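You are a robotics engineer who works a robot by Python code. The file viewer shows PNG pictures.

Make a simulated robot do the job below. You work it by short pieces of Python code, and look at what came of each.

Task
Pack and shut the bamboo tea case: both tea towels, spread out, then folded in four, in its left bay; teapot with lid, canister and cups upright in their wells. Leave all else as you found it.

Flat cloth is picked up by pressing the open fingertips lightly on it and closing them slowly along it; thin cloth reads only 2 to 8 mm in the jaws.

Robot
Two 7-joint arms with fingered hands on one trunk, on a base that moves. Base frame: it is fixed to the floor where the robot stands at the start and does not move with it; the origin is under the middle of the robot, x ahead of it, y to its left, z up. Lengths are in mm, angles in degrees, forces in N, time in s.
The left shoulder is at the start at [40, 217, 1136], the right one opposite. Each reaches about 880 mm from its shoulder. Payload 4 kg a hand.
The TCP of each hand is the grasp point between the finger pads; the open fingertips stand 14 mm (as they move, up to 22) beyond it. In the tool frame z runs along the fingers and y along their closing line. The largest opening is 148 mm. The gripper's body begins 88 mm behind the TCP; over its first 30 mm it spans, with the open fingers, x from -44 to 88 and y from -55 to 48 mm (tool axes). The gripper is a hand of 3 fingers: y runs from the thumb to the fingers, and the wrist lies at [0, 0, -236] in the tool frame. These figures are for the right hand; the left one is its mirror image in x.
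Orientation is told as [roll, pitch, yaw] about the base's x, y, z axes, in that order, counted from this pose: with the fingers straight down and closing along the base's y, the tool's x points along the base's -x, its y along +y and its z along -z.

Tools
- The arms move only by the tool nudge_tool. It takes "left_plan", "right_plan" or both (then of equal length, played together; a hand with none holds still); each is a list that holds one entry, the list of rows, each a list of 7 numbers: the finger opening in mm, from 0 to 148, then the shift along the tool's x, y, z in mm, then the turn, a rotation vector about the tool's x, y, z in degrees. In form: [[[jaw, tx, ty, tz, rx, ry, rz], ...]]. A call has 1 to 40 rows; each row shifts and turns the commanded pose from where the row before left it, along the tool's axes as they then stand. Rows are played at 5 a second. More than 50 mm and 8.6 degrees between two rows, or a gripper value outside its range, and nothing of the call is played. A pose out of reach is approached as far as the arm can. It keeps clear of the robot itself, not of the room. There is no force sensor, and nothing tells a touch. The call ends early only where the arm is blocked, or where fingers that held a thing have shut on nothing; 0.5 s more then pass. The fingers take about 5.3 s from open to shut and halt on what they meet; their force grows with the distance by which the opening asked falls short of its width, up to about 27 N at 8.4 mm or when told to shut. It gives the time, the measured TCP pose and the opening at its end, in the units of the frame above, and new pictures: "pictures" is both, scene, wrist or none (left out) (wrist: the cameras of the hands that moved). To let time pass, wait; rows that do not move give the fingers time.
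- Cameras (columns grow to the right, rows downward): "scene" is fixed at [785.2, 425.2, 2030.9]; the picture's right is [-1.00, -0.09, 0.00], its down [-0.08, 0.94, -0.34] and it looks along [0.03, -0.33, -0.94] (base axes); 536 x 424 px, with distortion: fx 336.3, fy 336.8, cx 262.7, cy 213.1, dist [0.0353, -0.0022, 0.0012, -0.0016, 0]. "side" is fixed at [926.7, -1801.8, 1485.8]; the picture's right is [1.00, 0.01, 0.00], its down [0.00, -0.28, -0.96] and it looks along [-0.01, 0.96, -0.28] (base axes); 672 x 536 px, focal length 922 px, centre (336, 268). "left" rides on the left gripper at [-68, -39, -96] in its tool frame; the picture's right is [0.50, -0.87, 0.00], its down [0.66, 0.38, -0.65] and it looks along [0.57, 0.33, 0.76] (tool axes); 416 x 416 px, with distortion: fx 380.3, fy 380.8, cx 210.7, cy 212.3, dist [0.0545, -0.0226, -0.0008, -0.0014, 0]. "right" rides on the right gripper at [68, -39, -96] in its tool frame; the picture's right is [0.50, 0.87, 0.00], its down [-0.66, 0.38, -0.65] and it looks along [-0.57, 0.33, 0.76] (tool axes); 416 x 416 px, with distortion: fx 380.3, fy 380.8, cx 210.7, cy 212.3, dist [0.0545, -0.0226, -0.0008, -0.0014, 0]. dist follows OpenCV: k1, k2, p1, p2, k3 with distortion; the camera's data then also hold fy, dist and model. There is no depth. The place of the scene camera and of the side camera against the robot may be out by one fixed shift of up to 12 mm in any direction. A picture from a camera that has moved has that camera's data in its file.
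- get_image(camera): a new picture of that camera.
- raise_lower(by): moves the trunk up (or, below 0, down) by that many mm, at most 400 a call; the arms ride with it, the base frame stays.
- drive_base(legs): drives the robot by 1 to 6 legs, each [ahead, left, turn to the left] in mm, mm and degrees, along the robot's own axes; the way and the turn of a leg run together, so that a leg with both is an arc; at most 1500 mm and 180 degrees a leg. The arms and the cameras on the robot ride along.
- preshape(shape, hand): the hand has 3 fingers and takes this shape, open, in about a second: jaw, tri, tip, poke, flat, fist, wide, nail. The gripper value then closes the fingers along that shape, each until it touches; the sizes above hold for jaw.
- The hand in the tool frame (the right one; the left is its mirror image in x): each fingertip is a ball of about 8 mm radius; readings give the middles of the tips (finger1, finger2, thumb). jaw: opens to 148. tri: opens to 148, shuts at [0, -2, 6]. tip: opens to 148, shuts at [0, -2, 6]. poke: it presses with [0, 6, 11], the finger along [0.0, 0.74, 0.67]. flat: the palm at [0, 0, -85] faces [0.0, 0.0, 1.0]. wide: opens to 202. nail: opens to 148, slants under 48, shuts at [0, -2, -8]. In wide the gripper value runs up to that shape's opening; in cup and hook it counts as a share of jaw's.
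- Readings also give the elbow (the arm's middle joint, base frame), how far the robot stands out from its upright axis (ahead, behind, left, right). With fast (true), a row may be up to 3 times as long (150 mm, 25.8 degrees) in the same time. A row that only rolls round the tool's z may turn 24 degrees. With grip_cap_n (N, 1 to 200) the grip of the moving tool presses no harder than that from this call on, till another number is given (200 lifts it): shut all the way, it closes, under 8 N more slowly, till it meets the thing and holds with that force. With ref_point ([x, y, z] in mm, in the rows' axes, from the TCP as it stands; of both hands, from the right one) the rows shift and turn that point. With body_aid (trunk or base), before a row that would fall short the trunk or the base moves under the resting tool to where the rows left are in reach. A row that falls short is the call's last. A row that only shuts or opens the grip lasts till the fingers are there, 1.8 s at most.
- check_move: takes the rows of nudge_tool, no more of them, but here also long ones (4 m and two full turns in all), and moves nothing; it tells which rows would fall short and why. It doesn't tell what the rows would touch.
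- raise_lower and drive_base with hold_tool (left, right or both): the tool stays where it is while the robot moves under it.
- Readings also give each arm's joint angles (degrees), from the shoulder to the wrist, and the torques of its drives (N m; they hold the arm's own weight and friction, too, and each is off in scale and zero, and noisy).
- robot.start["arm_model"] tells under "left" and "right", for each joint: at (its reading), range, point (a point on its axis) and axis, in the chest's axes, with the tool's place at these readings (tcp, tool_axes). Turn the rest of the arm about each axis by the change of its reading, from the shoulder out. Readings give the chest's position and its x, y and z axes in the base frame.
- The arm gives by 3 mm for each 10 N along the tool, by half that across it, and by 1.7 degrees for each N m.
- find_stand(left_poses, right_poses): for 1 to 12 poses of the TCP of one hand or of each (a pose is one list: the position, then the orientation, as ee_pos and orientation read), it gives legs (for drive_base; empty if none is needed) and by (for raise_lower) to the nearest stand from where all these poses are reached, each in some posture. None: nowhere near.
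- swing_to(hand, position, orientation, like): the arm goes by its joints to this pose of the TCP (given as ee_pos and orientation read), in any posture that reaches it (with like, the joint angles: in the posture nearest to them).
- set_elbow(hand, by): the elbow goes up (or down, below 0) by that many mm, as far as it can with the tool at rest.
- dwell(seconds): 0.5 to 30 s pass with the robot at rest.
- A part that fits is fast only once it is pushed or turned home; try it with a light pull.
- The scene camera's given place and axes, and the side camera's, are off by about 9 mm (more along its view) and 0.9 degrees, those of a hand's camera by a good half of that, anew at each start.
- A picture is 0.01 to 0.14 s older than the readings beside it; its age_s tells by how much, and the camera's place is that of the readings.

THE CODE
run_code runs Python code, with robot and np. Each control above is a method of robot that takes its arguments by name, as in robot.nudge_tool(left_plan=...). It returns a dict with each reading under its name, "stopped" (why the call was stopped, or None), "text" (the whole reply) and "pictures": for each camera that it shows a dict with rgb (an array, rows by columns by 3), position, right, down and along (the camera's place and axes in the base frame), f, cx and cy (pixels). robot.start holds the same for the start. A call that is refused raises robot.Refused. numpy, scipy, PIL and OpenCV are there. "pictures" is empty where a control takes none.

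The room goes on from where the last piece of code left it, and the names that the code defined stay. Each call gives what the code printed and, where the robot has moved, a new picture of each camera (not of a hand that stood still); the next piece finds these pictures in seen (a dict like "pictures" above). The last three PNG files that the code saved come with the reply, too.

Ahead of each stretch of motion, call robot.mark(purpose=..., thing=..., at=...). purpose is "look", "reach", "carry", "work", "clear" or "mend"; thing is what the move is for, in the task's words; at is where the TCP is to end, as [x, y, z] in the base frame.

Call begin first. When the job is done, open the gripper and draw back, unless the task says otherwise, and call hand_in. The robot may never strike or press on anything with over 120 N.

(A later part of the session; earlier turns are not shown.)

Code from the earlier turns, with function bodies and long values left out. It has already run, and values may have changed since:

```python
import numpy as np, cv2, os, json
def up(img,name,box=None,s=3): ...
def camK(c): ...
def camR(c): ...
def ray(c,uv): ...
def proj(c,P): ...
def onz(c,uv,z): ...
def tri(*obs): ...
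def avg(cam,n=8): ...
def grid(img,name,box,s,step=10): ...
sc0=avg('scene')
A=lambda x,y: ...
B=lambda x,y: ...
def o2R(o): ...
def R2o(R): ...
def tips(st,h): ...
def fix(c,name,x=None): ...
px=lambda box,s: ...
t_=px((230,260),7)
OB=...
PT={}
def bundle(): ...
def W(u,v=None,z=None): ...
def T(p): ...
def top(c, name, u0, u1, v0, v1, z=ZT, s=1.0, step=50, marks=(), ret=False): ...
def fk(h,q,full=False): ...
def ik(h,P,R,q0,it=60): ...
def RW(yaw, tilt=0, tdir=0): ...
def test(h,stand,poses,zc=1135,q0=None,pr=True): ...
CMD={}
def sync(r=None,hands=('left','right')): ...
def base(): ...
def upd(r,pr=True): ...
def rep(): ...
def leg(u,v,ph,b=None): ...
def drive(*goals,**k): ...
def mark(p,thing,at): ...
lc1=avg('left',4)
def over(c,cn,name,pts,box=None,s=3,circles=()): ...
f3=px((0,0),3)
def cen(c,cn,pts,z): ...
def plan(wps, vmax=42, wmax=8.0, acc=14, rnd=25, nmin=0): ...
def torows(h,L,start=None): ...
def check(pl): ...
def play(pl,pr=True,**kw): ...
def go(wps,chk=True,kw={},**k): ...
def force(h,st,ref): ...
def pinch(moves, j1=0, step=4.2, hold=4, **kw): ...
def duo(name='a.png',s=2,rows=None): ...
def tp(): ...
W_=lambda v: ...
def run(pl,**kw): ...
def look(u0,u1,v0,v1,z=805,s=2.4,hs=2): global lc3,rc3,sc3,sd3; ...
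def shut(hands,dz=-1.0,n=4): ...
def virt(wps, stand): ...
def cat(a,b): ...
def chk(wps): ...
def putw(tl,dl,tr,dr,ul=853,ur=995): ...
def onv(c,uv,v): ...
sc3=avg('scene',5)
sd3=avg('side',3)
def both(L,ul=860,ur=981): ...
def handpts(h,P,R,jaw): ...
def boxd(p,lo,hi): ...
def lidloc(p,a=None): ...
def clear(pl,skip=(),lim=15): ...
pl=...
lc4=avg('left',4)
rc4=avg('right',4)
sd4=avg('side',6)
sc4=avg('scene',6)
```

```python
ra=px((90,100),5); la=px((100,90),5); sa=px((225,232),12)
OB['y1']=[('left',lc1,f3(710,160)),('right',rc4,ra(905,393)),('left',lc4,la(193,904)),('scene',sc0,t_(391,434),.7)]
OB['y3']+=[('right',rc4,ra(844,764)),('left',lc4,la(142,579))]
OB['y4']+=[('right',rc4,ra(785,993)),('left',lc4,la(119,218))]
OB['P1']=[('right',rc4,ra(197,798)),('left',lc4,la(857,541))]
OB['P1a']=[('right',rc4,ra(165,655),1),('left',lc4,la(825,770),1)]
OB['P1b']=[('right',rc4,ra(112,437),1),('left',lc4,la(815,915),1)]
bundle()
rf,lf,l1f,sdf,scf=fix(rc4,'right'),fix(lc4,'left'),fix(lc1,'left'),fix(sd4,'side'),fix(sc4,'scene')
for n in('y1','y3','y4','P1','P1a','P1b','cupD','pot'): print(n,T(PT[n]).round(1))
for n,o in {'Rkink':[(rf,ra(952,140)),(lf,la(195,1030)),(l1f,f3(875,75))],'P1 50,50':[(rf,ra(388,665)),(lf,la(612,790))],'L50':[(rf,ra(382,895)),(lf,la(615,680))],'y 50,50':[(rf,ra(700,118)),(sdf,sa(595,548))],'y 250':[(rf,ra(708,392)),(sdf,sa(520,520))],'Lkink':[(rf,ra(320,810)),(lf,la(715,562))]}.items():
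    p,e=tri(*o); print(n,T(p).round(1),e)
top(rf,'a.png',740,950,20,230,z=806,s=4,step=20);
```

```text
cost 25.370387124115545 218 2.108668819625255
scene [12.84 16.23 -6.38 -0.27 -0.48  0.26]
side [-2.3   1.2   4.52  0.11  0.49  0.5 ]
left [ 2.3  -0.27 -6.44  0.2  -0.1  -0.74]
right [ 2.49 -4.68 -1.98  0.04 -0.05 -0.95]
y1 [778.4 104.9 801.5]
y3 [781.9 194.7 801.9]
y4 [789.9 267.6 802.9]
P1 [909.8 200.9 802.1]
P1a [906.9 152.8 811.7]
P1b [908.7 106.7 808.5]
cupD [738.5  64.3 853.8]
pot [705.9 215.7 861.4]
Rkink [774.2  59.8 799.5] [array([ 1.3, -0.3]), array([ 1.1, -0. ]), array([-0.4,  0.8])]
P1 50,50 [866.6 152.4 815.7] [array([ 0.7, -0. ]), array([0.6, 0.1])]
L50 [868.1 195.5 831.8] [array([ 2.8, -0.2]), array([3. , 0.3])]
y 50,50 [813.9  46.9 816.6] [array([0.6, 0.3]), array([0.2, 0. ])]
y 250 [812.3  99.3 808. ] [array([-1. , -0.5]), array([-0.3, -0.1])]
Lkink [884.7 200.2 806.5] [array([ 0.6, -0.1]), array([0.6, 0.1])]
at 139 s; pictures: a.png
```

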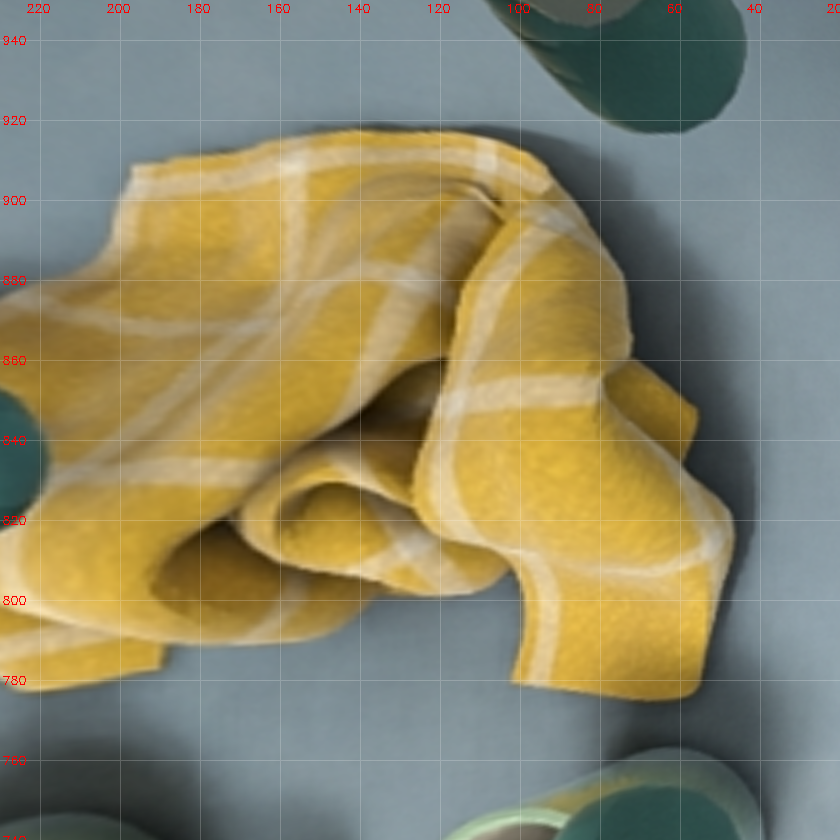

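```python
mark('reach','yellow tea towel',(893,177,814))
pl=plan({'left':[((890,190,900),RW(143),42),((893,177,872),RW(145),39)],'right':[((800,78,915),RW(102),38),((797,84,885),RW(105),35)]},vmax=30,rnd=12)
pl2={'left':[(np.array([893,177,z]),RW(145),39) for z in(860,840,815)],'right':[(np.array([797,84,z]),RW(105),35) for z in(860,840,815)]}
print(clear(pl),clear(pl2,skip=('table',),lim=30))
r=run(pl,grip_cap_n=6); tp()
look(740,950,20,230,z=804,s=3.5)
```

```text
{} {('right', 'cupD'): (17.5, 2)}
t 141.5 stopped None base [349.1 -57.   -0.4] chest z 1135.1
left [892.6 176.9 871.7] [ 1.00e-01 -1.00e-01  1.45e+02] w 39.5 err [-0.4 -0.1 -0.3] q [86.0, 40.3, -88.1, 90.6, -128.0, 108.5, 71.0]
right [796.6  84.4 884.9] [1.000e-01 3.000e-01 1.052e+02] w 34.6 err [-0.4  0.4 -0.1] q [93.7, -8.8, -97.3, 78.3, -115.9, 100.1, 40.2]
   left 39.5 [[-24.1, 12.3, 6.0], [24.4, 14.3, 5.8], [0.1, -27.7, 6.1]] z 871.7 [-4.2  2.3  2.4]
   right 34.6 [[19.9, 11.1, 4.7], [-20.8, 12.0, 4.4], [0.5, -22.5, 4.3]] z 884.9 [-1.6 -0.1  4.4]
at 141 s; pictures: scene, right, left, side, a.png, b.png, c.png
```

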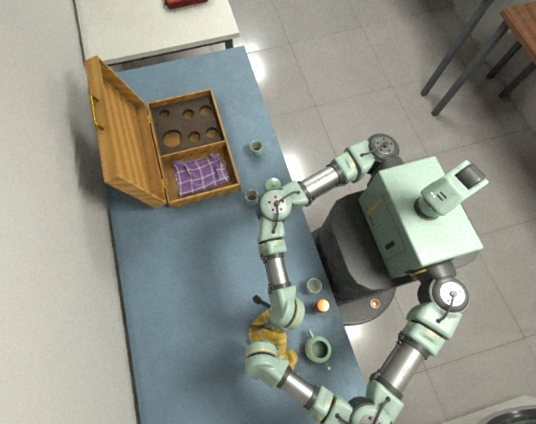

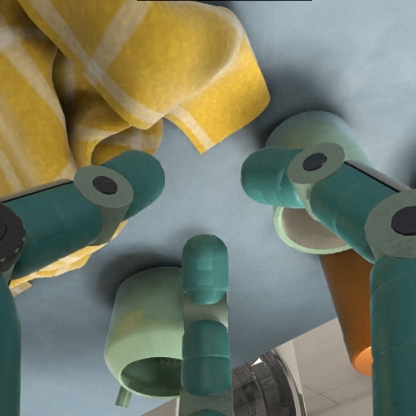

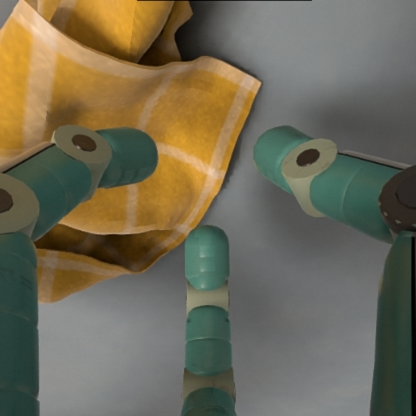

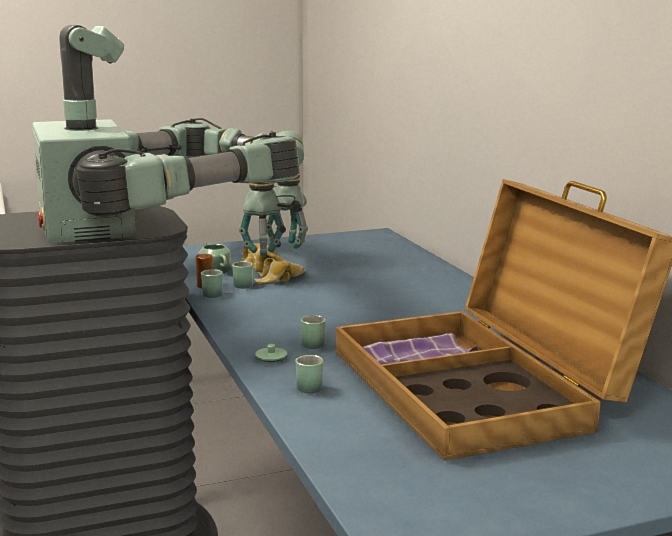

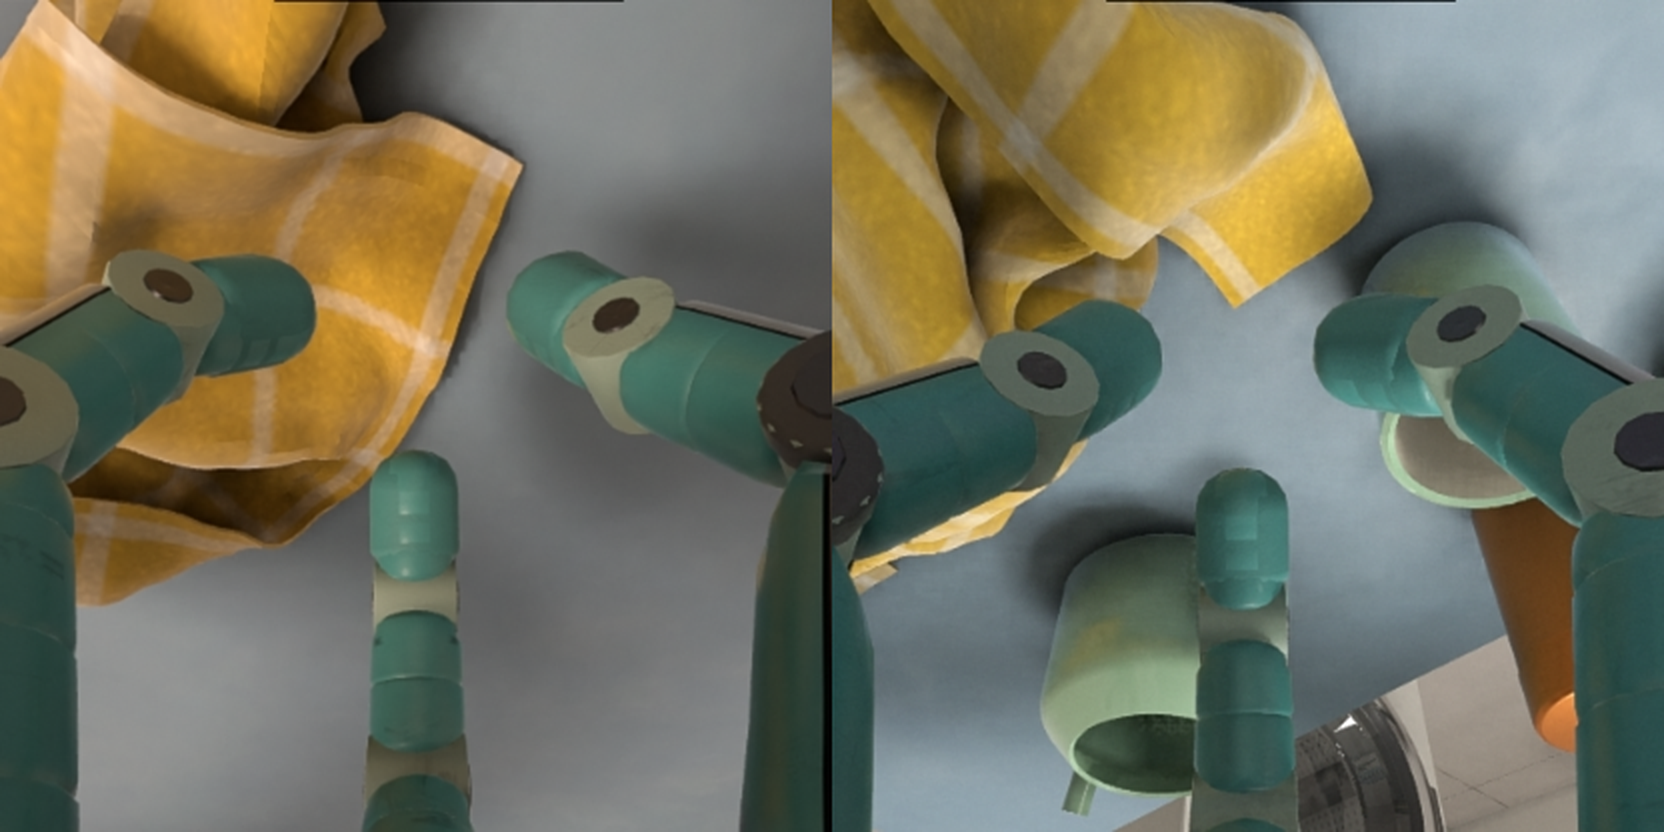

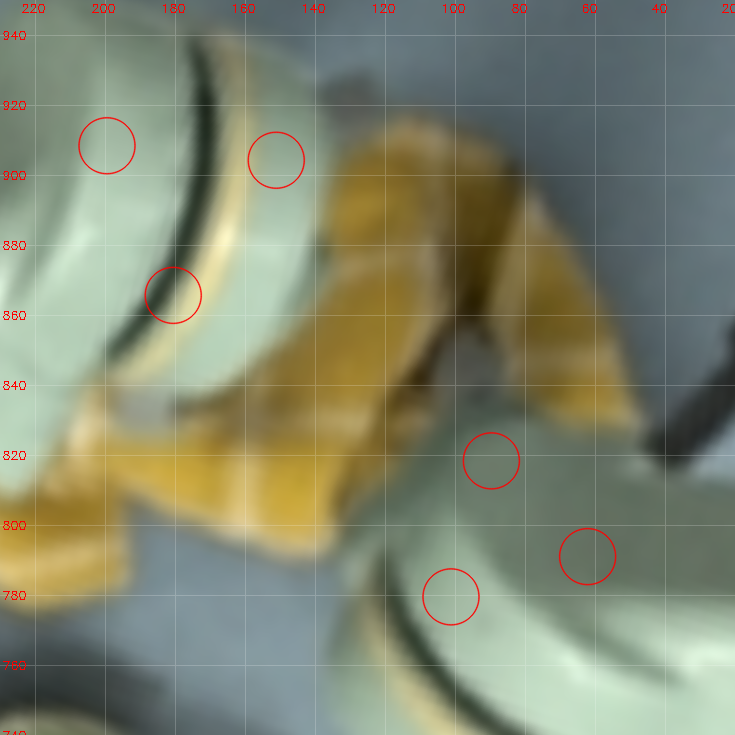

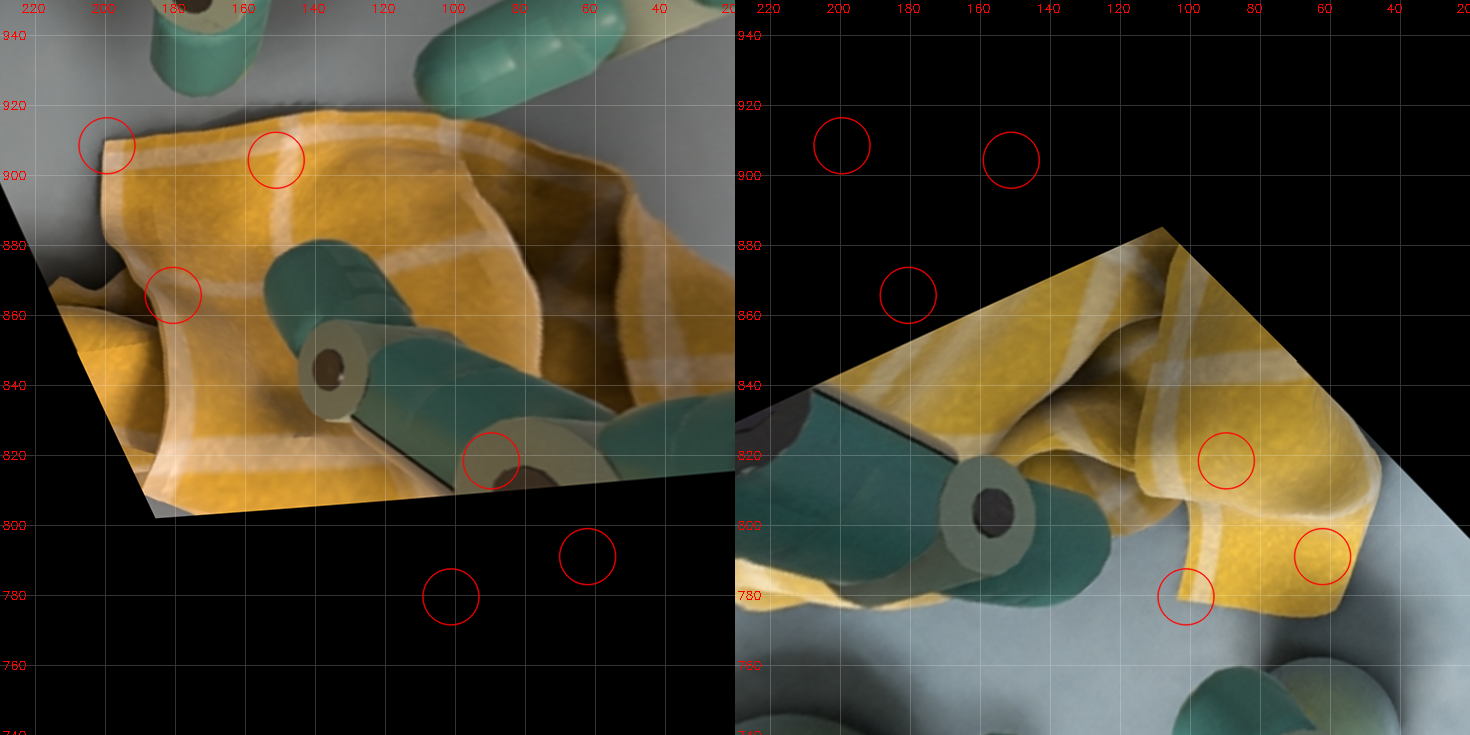

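```python
r=run(plan({'left':[((892,176,830),RW(145),39),((892,176,812.3),RW(145),39)],'right':[((798,83,830),RW(105),39),((798,83,812.3),RW(105),39)]},vmax=16,acc=5,rnd=4),pr=False); tp()
I=[(avg('left',1),avg('right',1))]
r=pinch({'left':(0,0,-1.8),'right':(0,0,-1.8)},j1=20,step=3.1,hold=0,pr=False); tp()
I.append((avg('left',1),avg('right',1))); duo('a.png',1.6,I)
```

```text
left 40.6 [[-23.8, 13.1, 5.0], [24.1, 13.3, 6.1], [0.1, -27.7, 6.1]] z 815.5 [-4.4  1.5  9.3]
   right 39.5 [[23.1, 13.1, 6.4], [-24.2, 13.9, 5.8], [0.7, -26.0, 4.8]] z 817.0 [ 0.4 -2.  14.3]
   left 23.8 [[-11.3, 6.0, 2.5], [10.5, 6.0, 1.8], [0.7, -14.4, 2.2]] z 812.5 [-1.2  1.1  5.4]
   right 22.4 [[10.5, 5.8, 2.9], [-9.5, 6.5, 4.0], [0.5, -13.2, 1.3]] z 814.3 [ 1.8 -2.2 12.8]
at 146 s; pictures: scene, right, left, side, a.png
```

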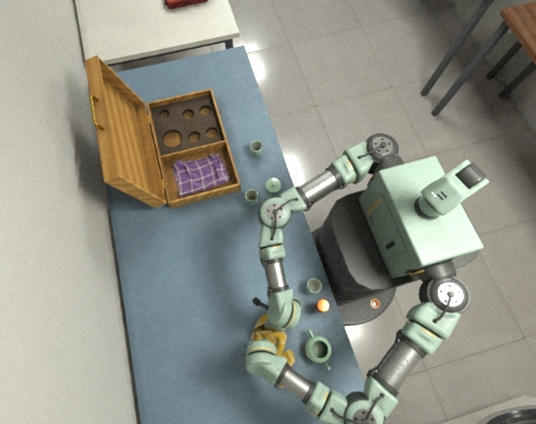

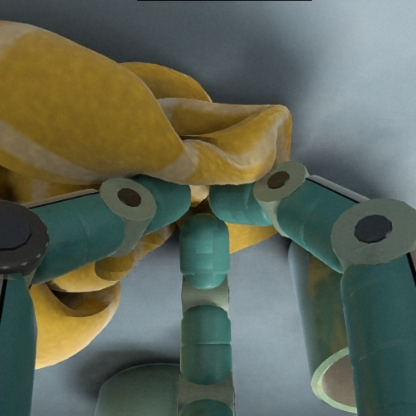

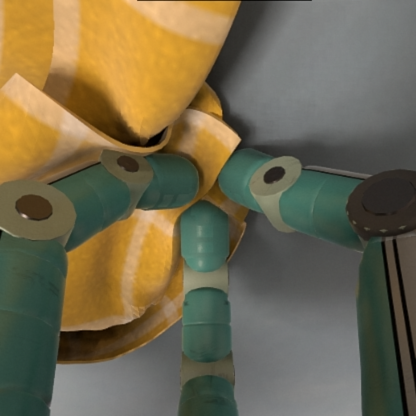

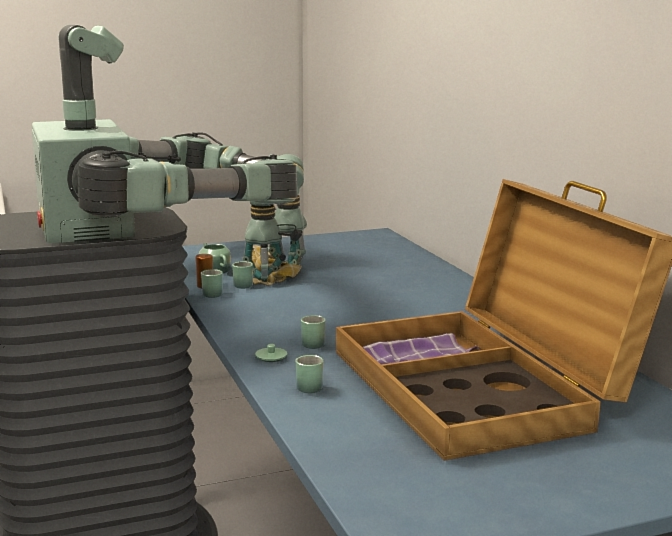

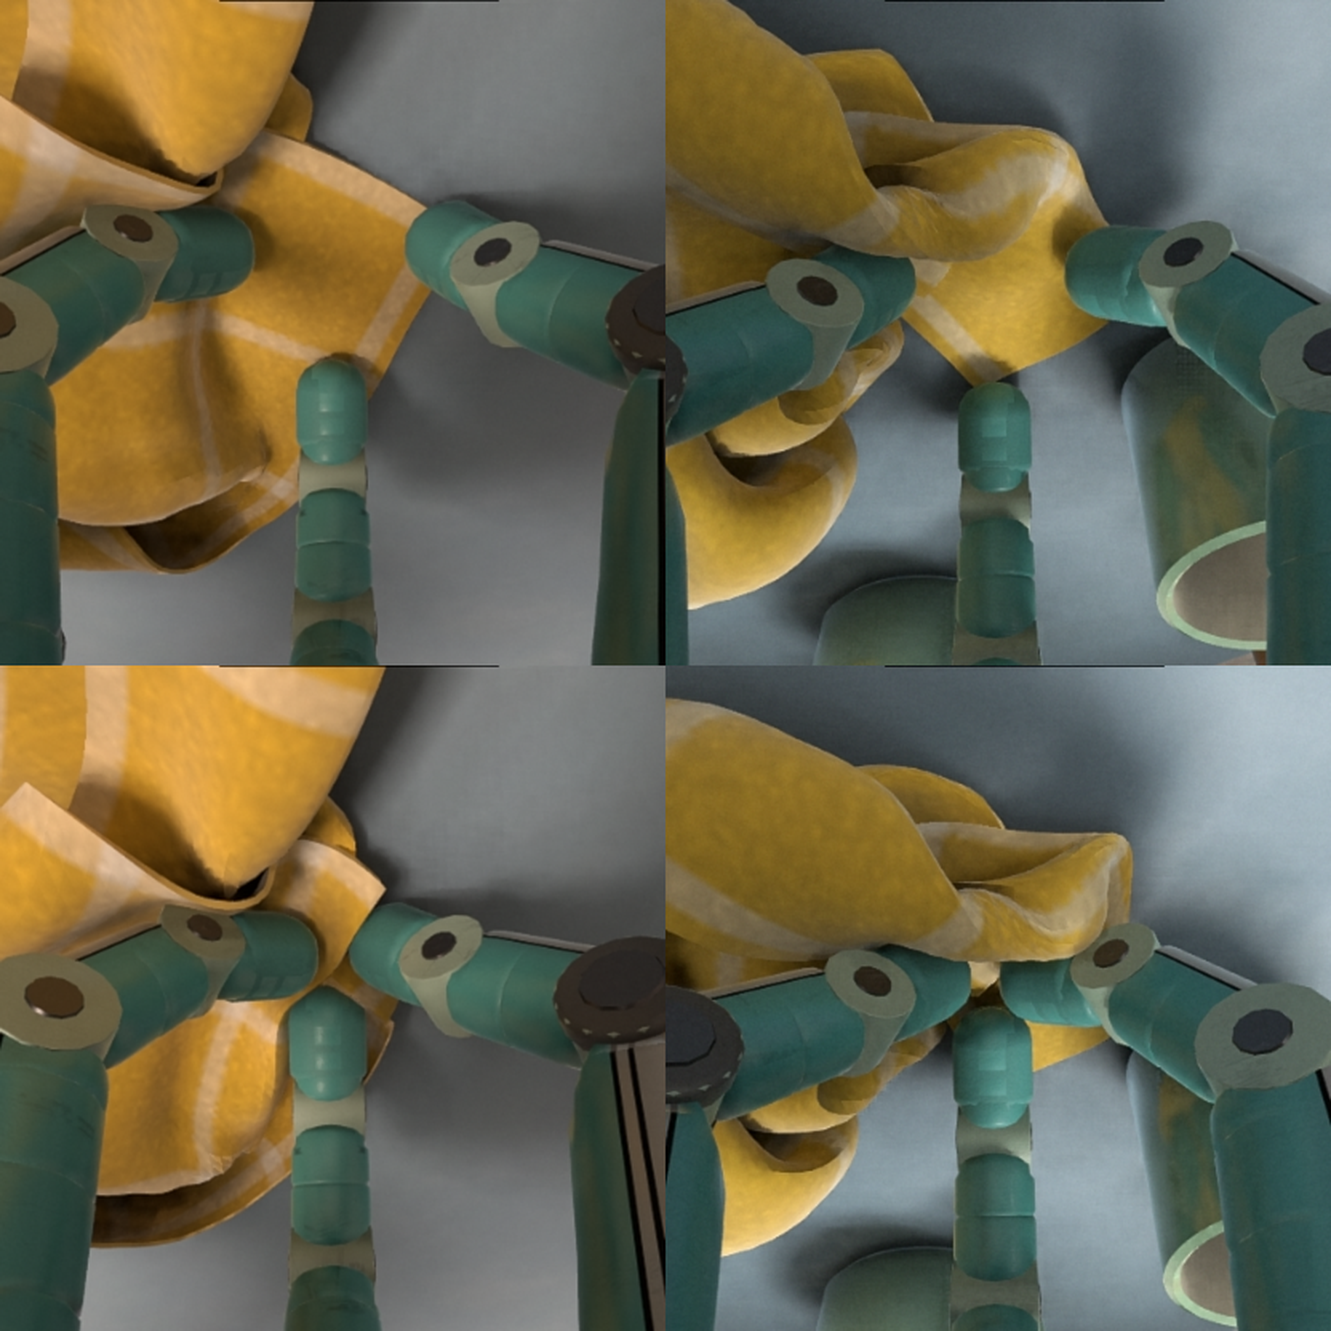

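```python
r=shut(['left','right'],dz=-.5,n=4); tp()
I=[(avg('left',1),avg('right',1))]
mark('work','yellow tea towel',(900,-50,1210))
r=run(plan({'left':[((892,176,832),),((896,180,880),)],'right':[((798,83,832),),((806,80,880),)]},acc=4,vmax=14,rnd=8)); tp()
I.append((avg('left',1),avg('right',1))); duo('a.png',1.6,I)
```

```text
left 15.0 [[-8.0, 5.3, 3.2], [8.2, 5.5, 3.8], [0.0, -10.4, 5.0]] z 813.4 [-1.8  1.6  8.5]
   right 17.5 [[8.0, 5.4, 2.0], [-6.3, 4.2, 1.4], [0.0, -10.7, 2.2]] z 814.4 [ 2.  -2.4 14.2]
!! t: 149.3
left_ee_pos: [763.9, 499.4, 872.4]
left_orientation: [0.1, 0.0, 166.8]
left_width: 14.0
left_shape: jaw
left_fingertips: [[-8.4, 3.9, 2.4], [8.4, 4.8, 3.4], [0.0, -10.4, 5.0]]
left_joint angles: [86.1, 40.3, -88.2, 90.0, -127.8, 108.4, 70.3]
left_joint torques: [17.53, 0.25, 5.18, -0.23, 0.06, 0.16, 0.0]
left_elbow: [501.0, 601.0, 1117.0]
right_ee_pos: [716.7, 374.4, 871.8]
right_orientation: [0.0, 0.0, 126.9]
right_width: 0.0
right_shape: jaw
right_fingertips: [[6.6, 4.2, 6.1], [-6.8, 3.8, 6.8], [0.2, -8.4, 7.0]]
right_joint angles: [92.6, -8.5, -98.5, 77.1, -115.7, 98.2, 39.5]
right_joint torques: [17.59, -1.64, 5.34, 0.19, 0.2, 0.08, -0.01]
right_elbow: [762.0, 98.0, 1147.0]
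left joints allow a turn about the tool's z of: [250.0, -120.0]
right joints allow a turn about the tool's z of: [150.0, -210.0]
trunk travel left (down, up): [-306.0, 199.0]
robot x, y, heading: [345.1, 77.0, 21.5]
stands out: [600.0, 280.0, 500.0, 280.0]
chest position: [348.0, 81.5, 1135.1]
chest axes: [[0.9312, 0.3645, -0.0049], [-0.3646, 0.9312, -0.0017], [0.0039, 0.0033, 1.0]]
stopped in row 7 (right hand): the held thing left the tool; the commanded pose is now the measured one
t 149.3 stopped stopped in row 7 (right hand): the held thing left the tool; the commanded pose is now the measured one base [349.  -57.   -0.4] chest z 1135.1
left [894.9 179.2 872.4] [1.00e-01 0.00e+00 1.45e+02] w 14.0 err [-1.1 -0.8 -7.6] q [86.1, 40.3, -88.2, 90.0, -127.8, 108.4, 70.3]
right [804.6  80.8 871.8] [  0.   0. 105.] w 0.0 err [-1.4  0.8 -8.2] q [92.6, -8.5, -98.5, 77.1, -115.7, 98.2, 39.5]
   left 14.0 [[-8.4, 3.9, 2.4], [8.4, 4.8, 3.4], [0.0, -10.4, 5.0]] z 872.4 [-2.   0.7  0.9]
   right 0.0 [[6.6, 4.2, 6.1], [-6.8, 3.8, 6.8], [0.2, -8.4, 7.0]] z 871.8 [-1.4 -0.6  3. ]
at 149 s; pictures: scene, right, left, side, a.png
```

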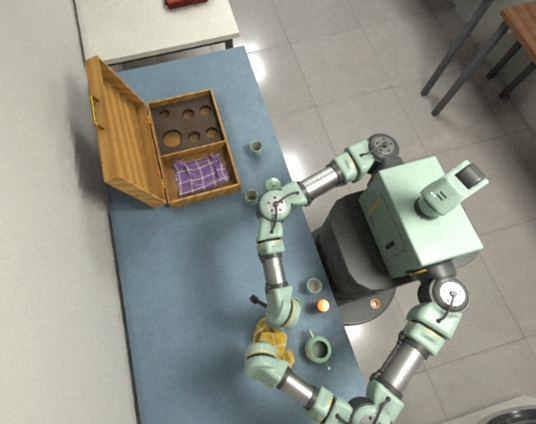

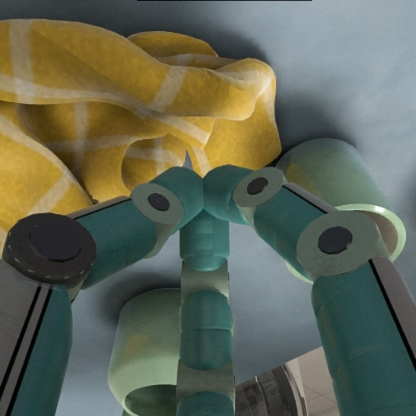

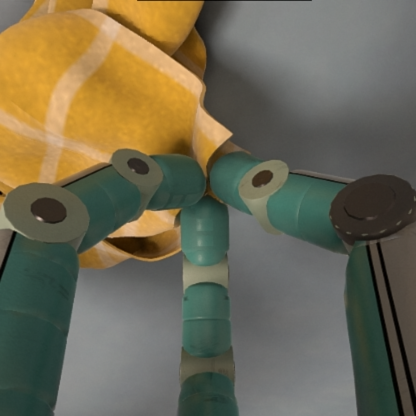

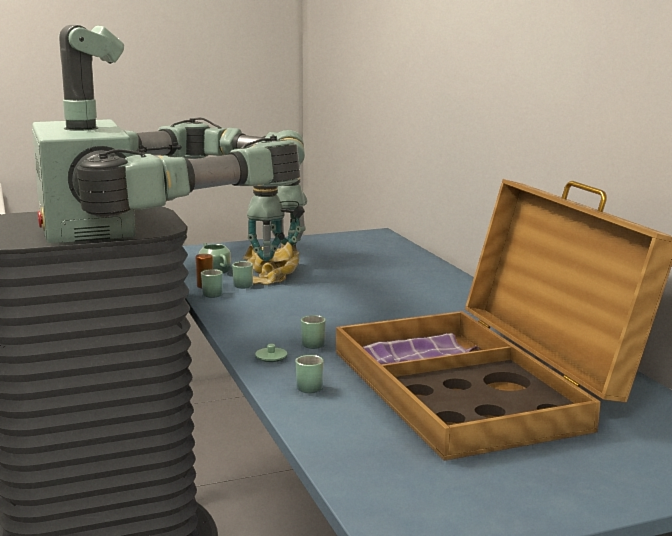

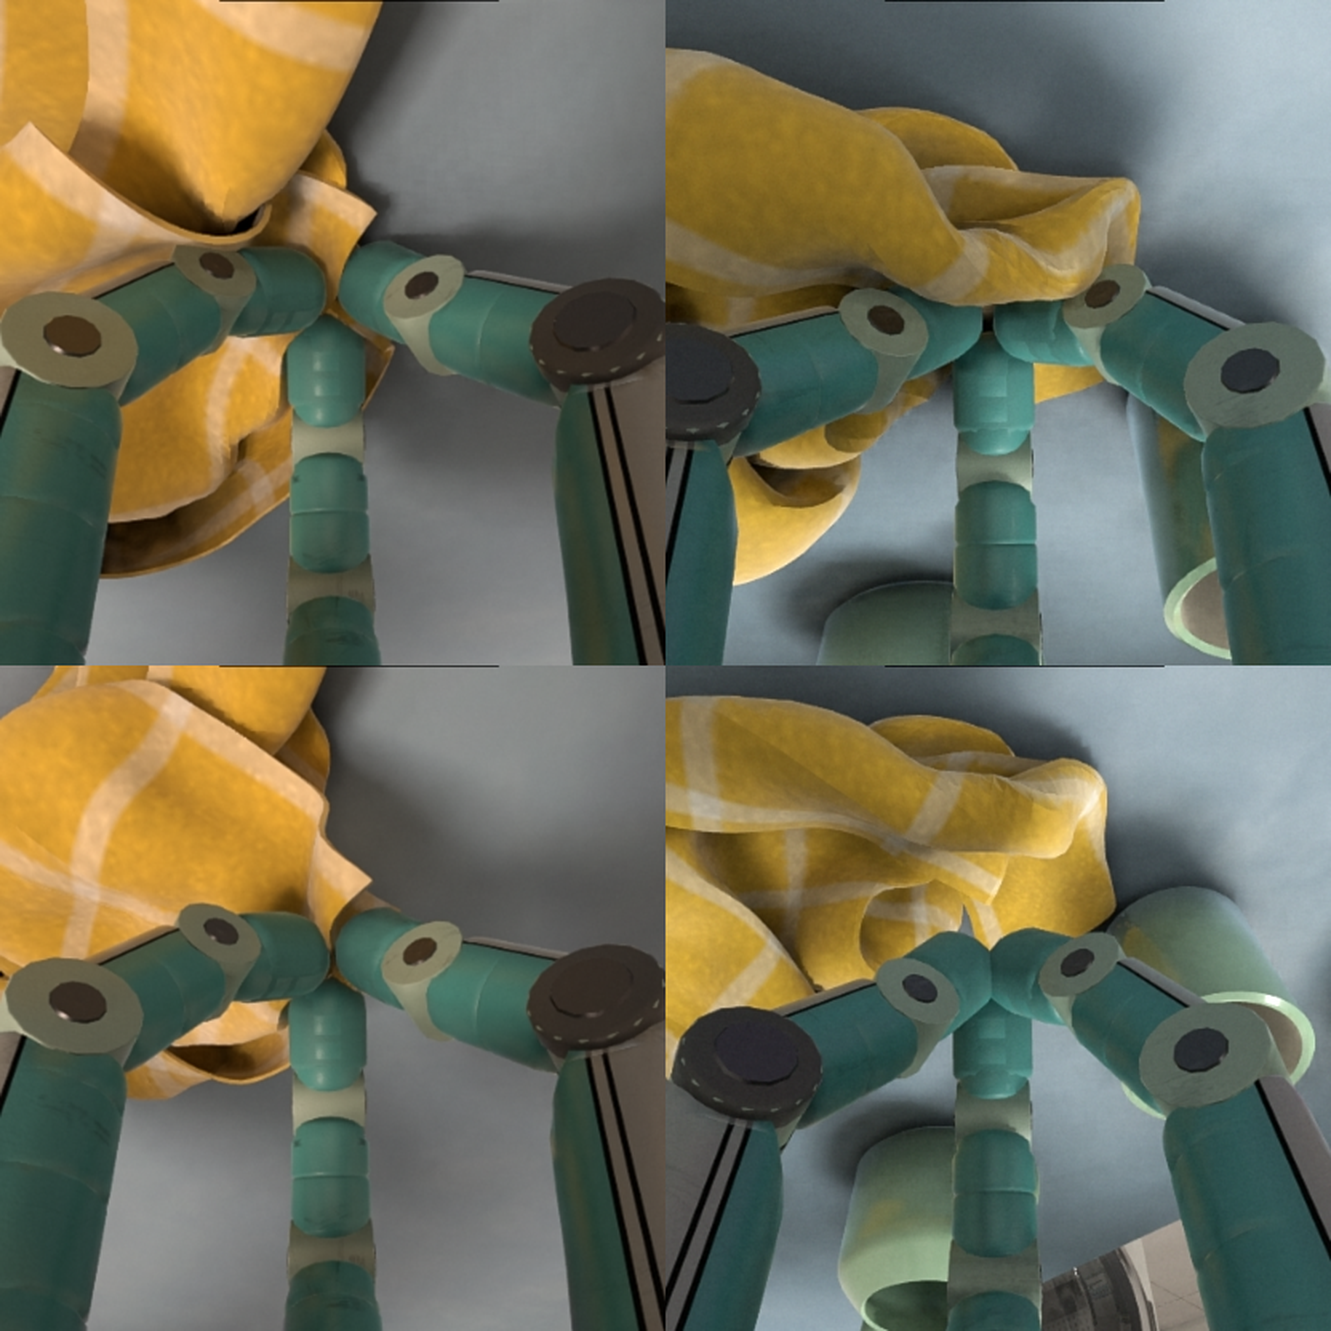

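```python
sync(); CMD['left'][2]=0; CMD['right'][2]=0
mark('mend','yellow tea towel',(1020,205,965))
pl=plan({'left':[((930,190,930),RW(140,6,0)),((1022,205,965),RW(130,16,0))],'right':[((798,70,900),RW(100),28),((795,62,905),RW(95),54)]},acc=4,vmax=18,rnd=15)
r=run(pl); tp()
look(740,1060,0,320,z=804,s=2.6)
up(sd3['rgb'],'b.png',(200,150,400,310),6)
```

```text
t 152.8 stopped None base [349.1 -57.   -0.4] chest z 1135.1
left [1022.5  205.7  965.1] [-12.6  10.4 128.7] w 12.2 err [0.5 0.7 0.1] q [95.0, 34.4, -87.8, 69.2, -128.1, 99.4, 44.8]
right [794.9  62.2 904.5] [ 0.2 -0.1 95. ] w 53.5 err [-0.1  0.2 -0.5] q [95.5, -4.8, -95.8, 83.5, -115.4, 101.5, 50.8]
   left 12.2 [[-8.3, 3.8, 3.9], [8.4, 4.8, 3.4], [0.0, -10.4, 5.0]] z 965.1 [-5.8  1.6 -0.1]
   right 53.5 [[30.3, 17.8, 7.0], [-29.7, 16.9, 5.9], [-0.4, -35.3, 6.2]] z 904.5 [-1.8 -1.5  3.7]
at 153 s; pictures: scene, right, left, side, a.png, c.png, b.png
```

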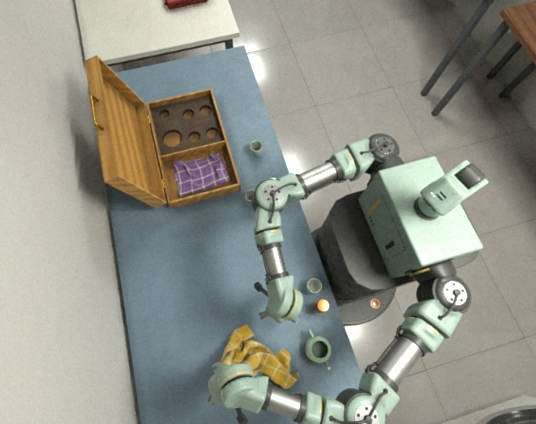

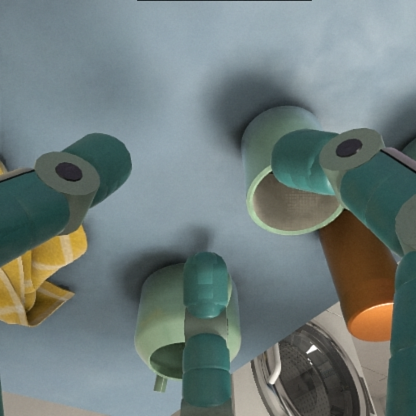

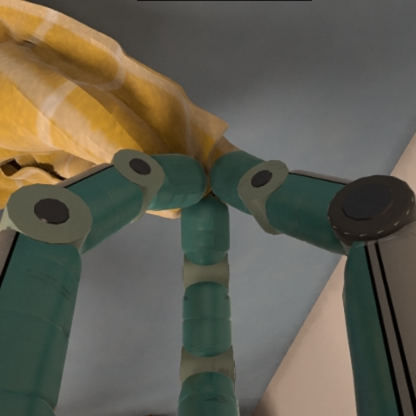

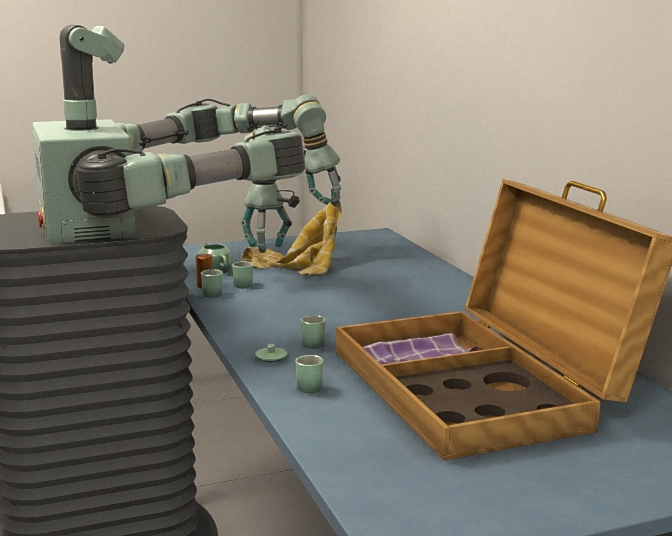

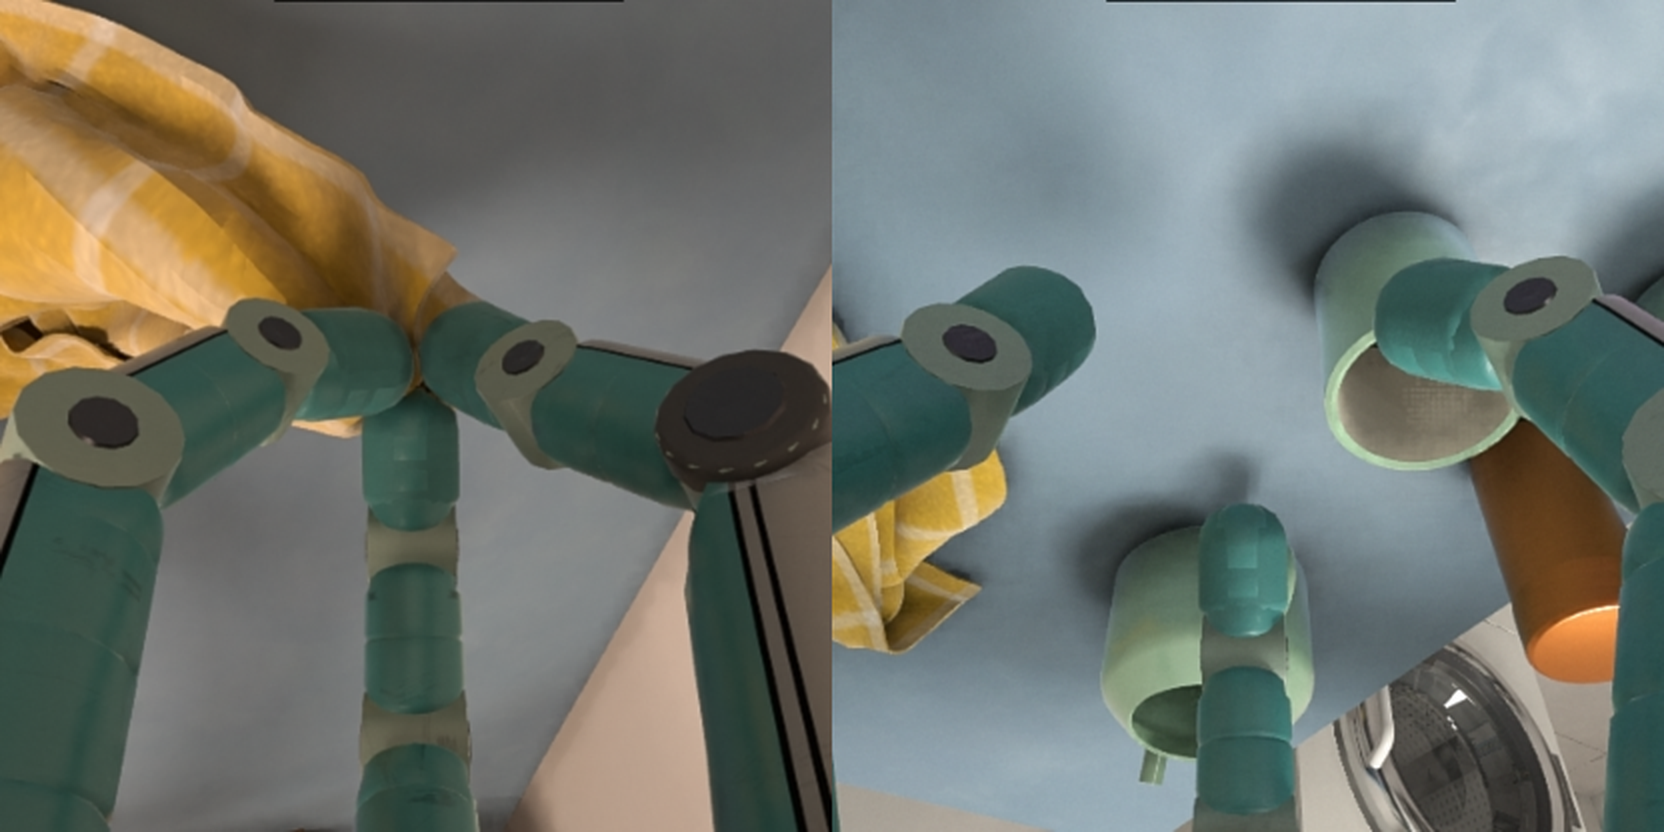

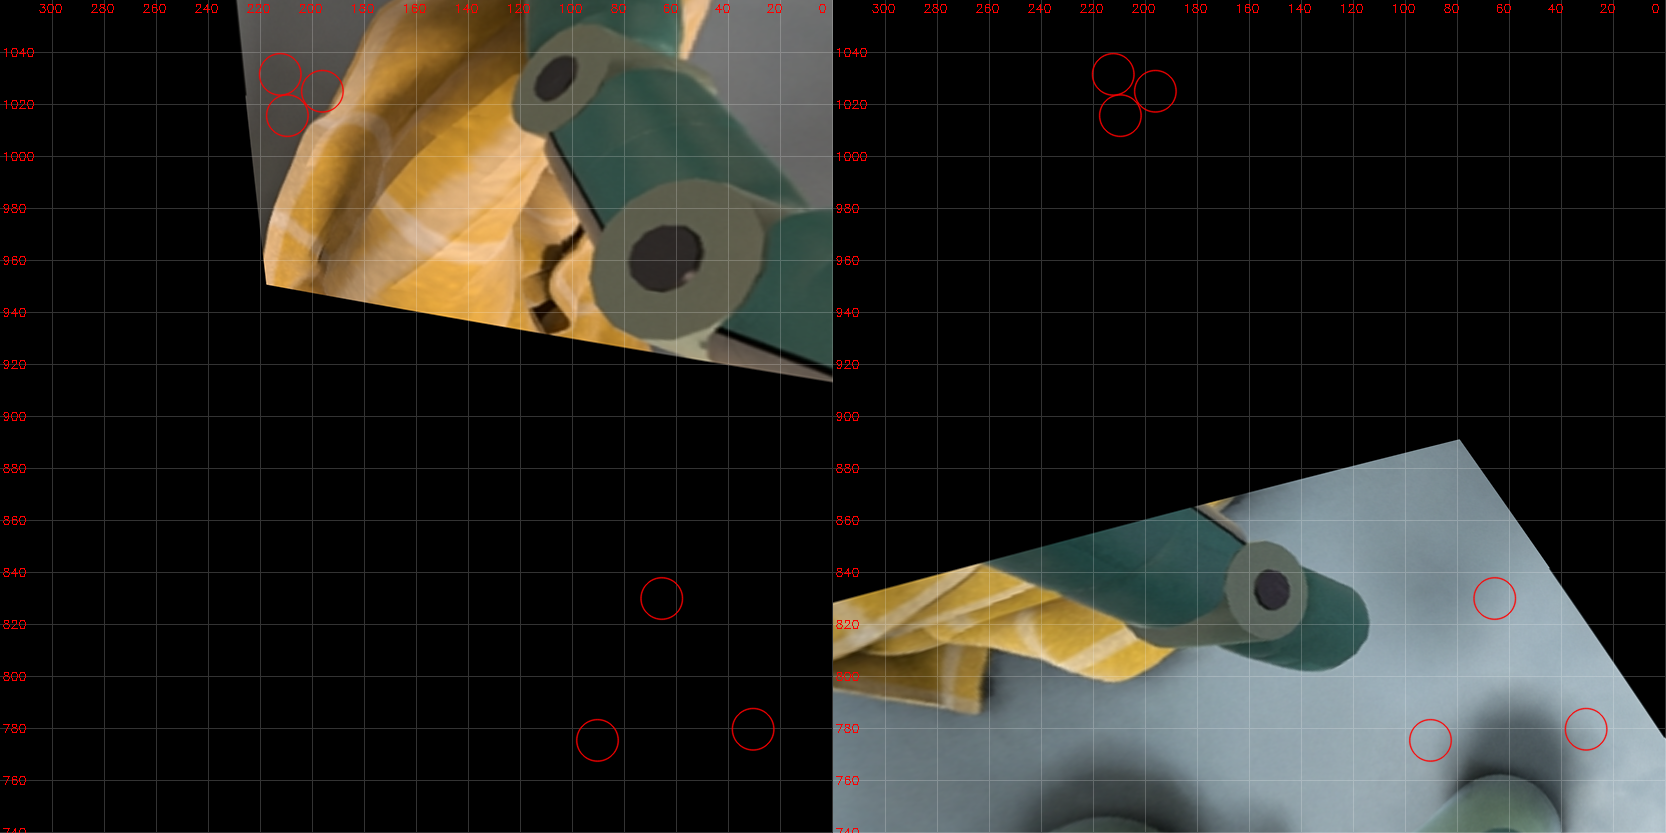

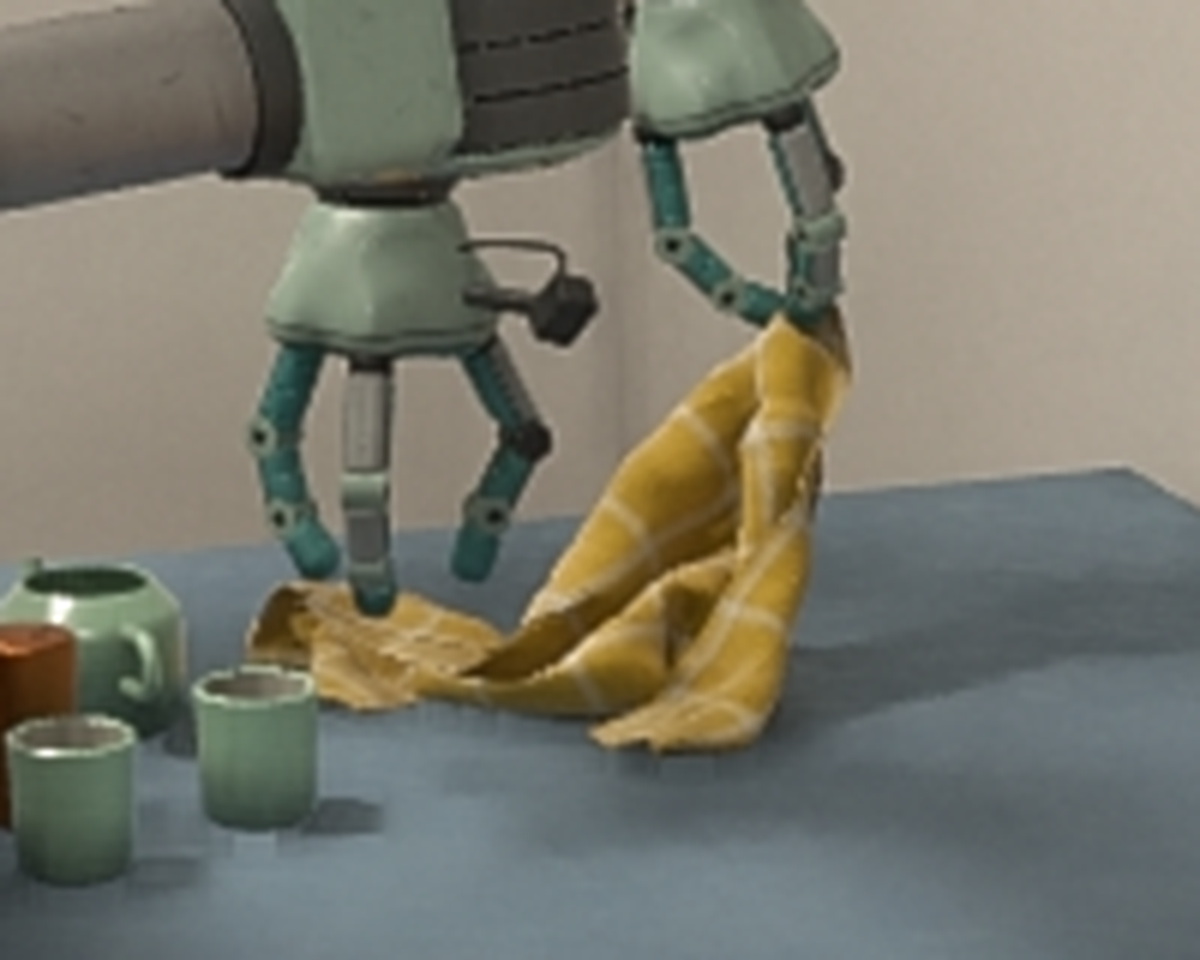

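```python
sc3=avg('scene',8)
top(fix(sc3,'scene'),'a.png',780,1080,40,320,z=803,s=3.5,step=20)
sdf=fix(sd3,'side'); g=px((200,150),6)
for uv in[(590,737),(655,750),(745,745),(690,700)]: print(T(onz(sdf,g(*uv),802)).round())
```

```text
[896. 111. 802.]
[916.  84. 802.]
[954.  78. 802.]
[954. 149. 802.]
at 153 s; pictures: a.png
```

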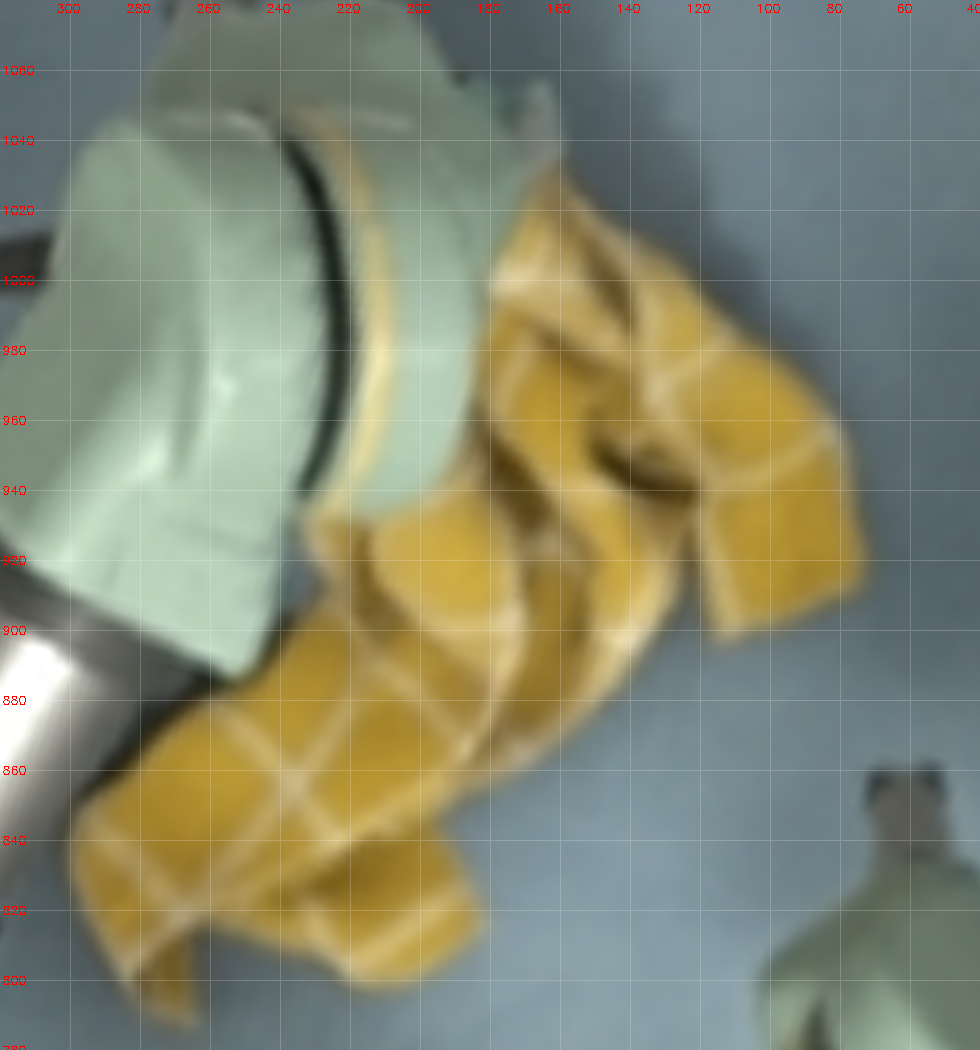

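```python
RR=RW(120,3,-30)
pl=plan({'right':[((880,85,885),RW(115),48),((921,96,850),RR,48)]},vmax=30,rnd=12)
r=run(pl); tp()
look(860,1000,40,180,z=803,s=4)
```

```text
NOT PLAYED: right hand would fall short: row 7 (row 7: joint 2 at its end (1 is at the shoulder); short by 10.0 mm and 1.0 degrees; no clear posture reaches the last pose from here; it does with the base 100.0 mm ahead and 0.0 to the left; it does with the tool turned by [12.0, -9.0, 1.0] degrees about the base axes; with body_aid the robot looks for a place from which the rows are in reach)
right fingertips at the last pose, as now bent (base frame): [[832.0, 400.0, 845.0], [785.0, 437.0, 842.0], [841.0, 459.0, 845.0]]
Traceback (most recent call last):
  File "code61", line 4, in <module>
    r=run(pl); tp()
  File "code32", line 6, in run
    print('NOT PLAYED:',t); raise RuntimeError('short')
                            ^^^^^^^^^^^^^^^^^^^^^^^^^^^
RuntimeError: short
at 153 s; pictures: scene, side
```

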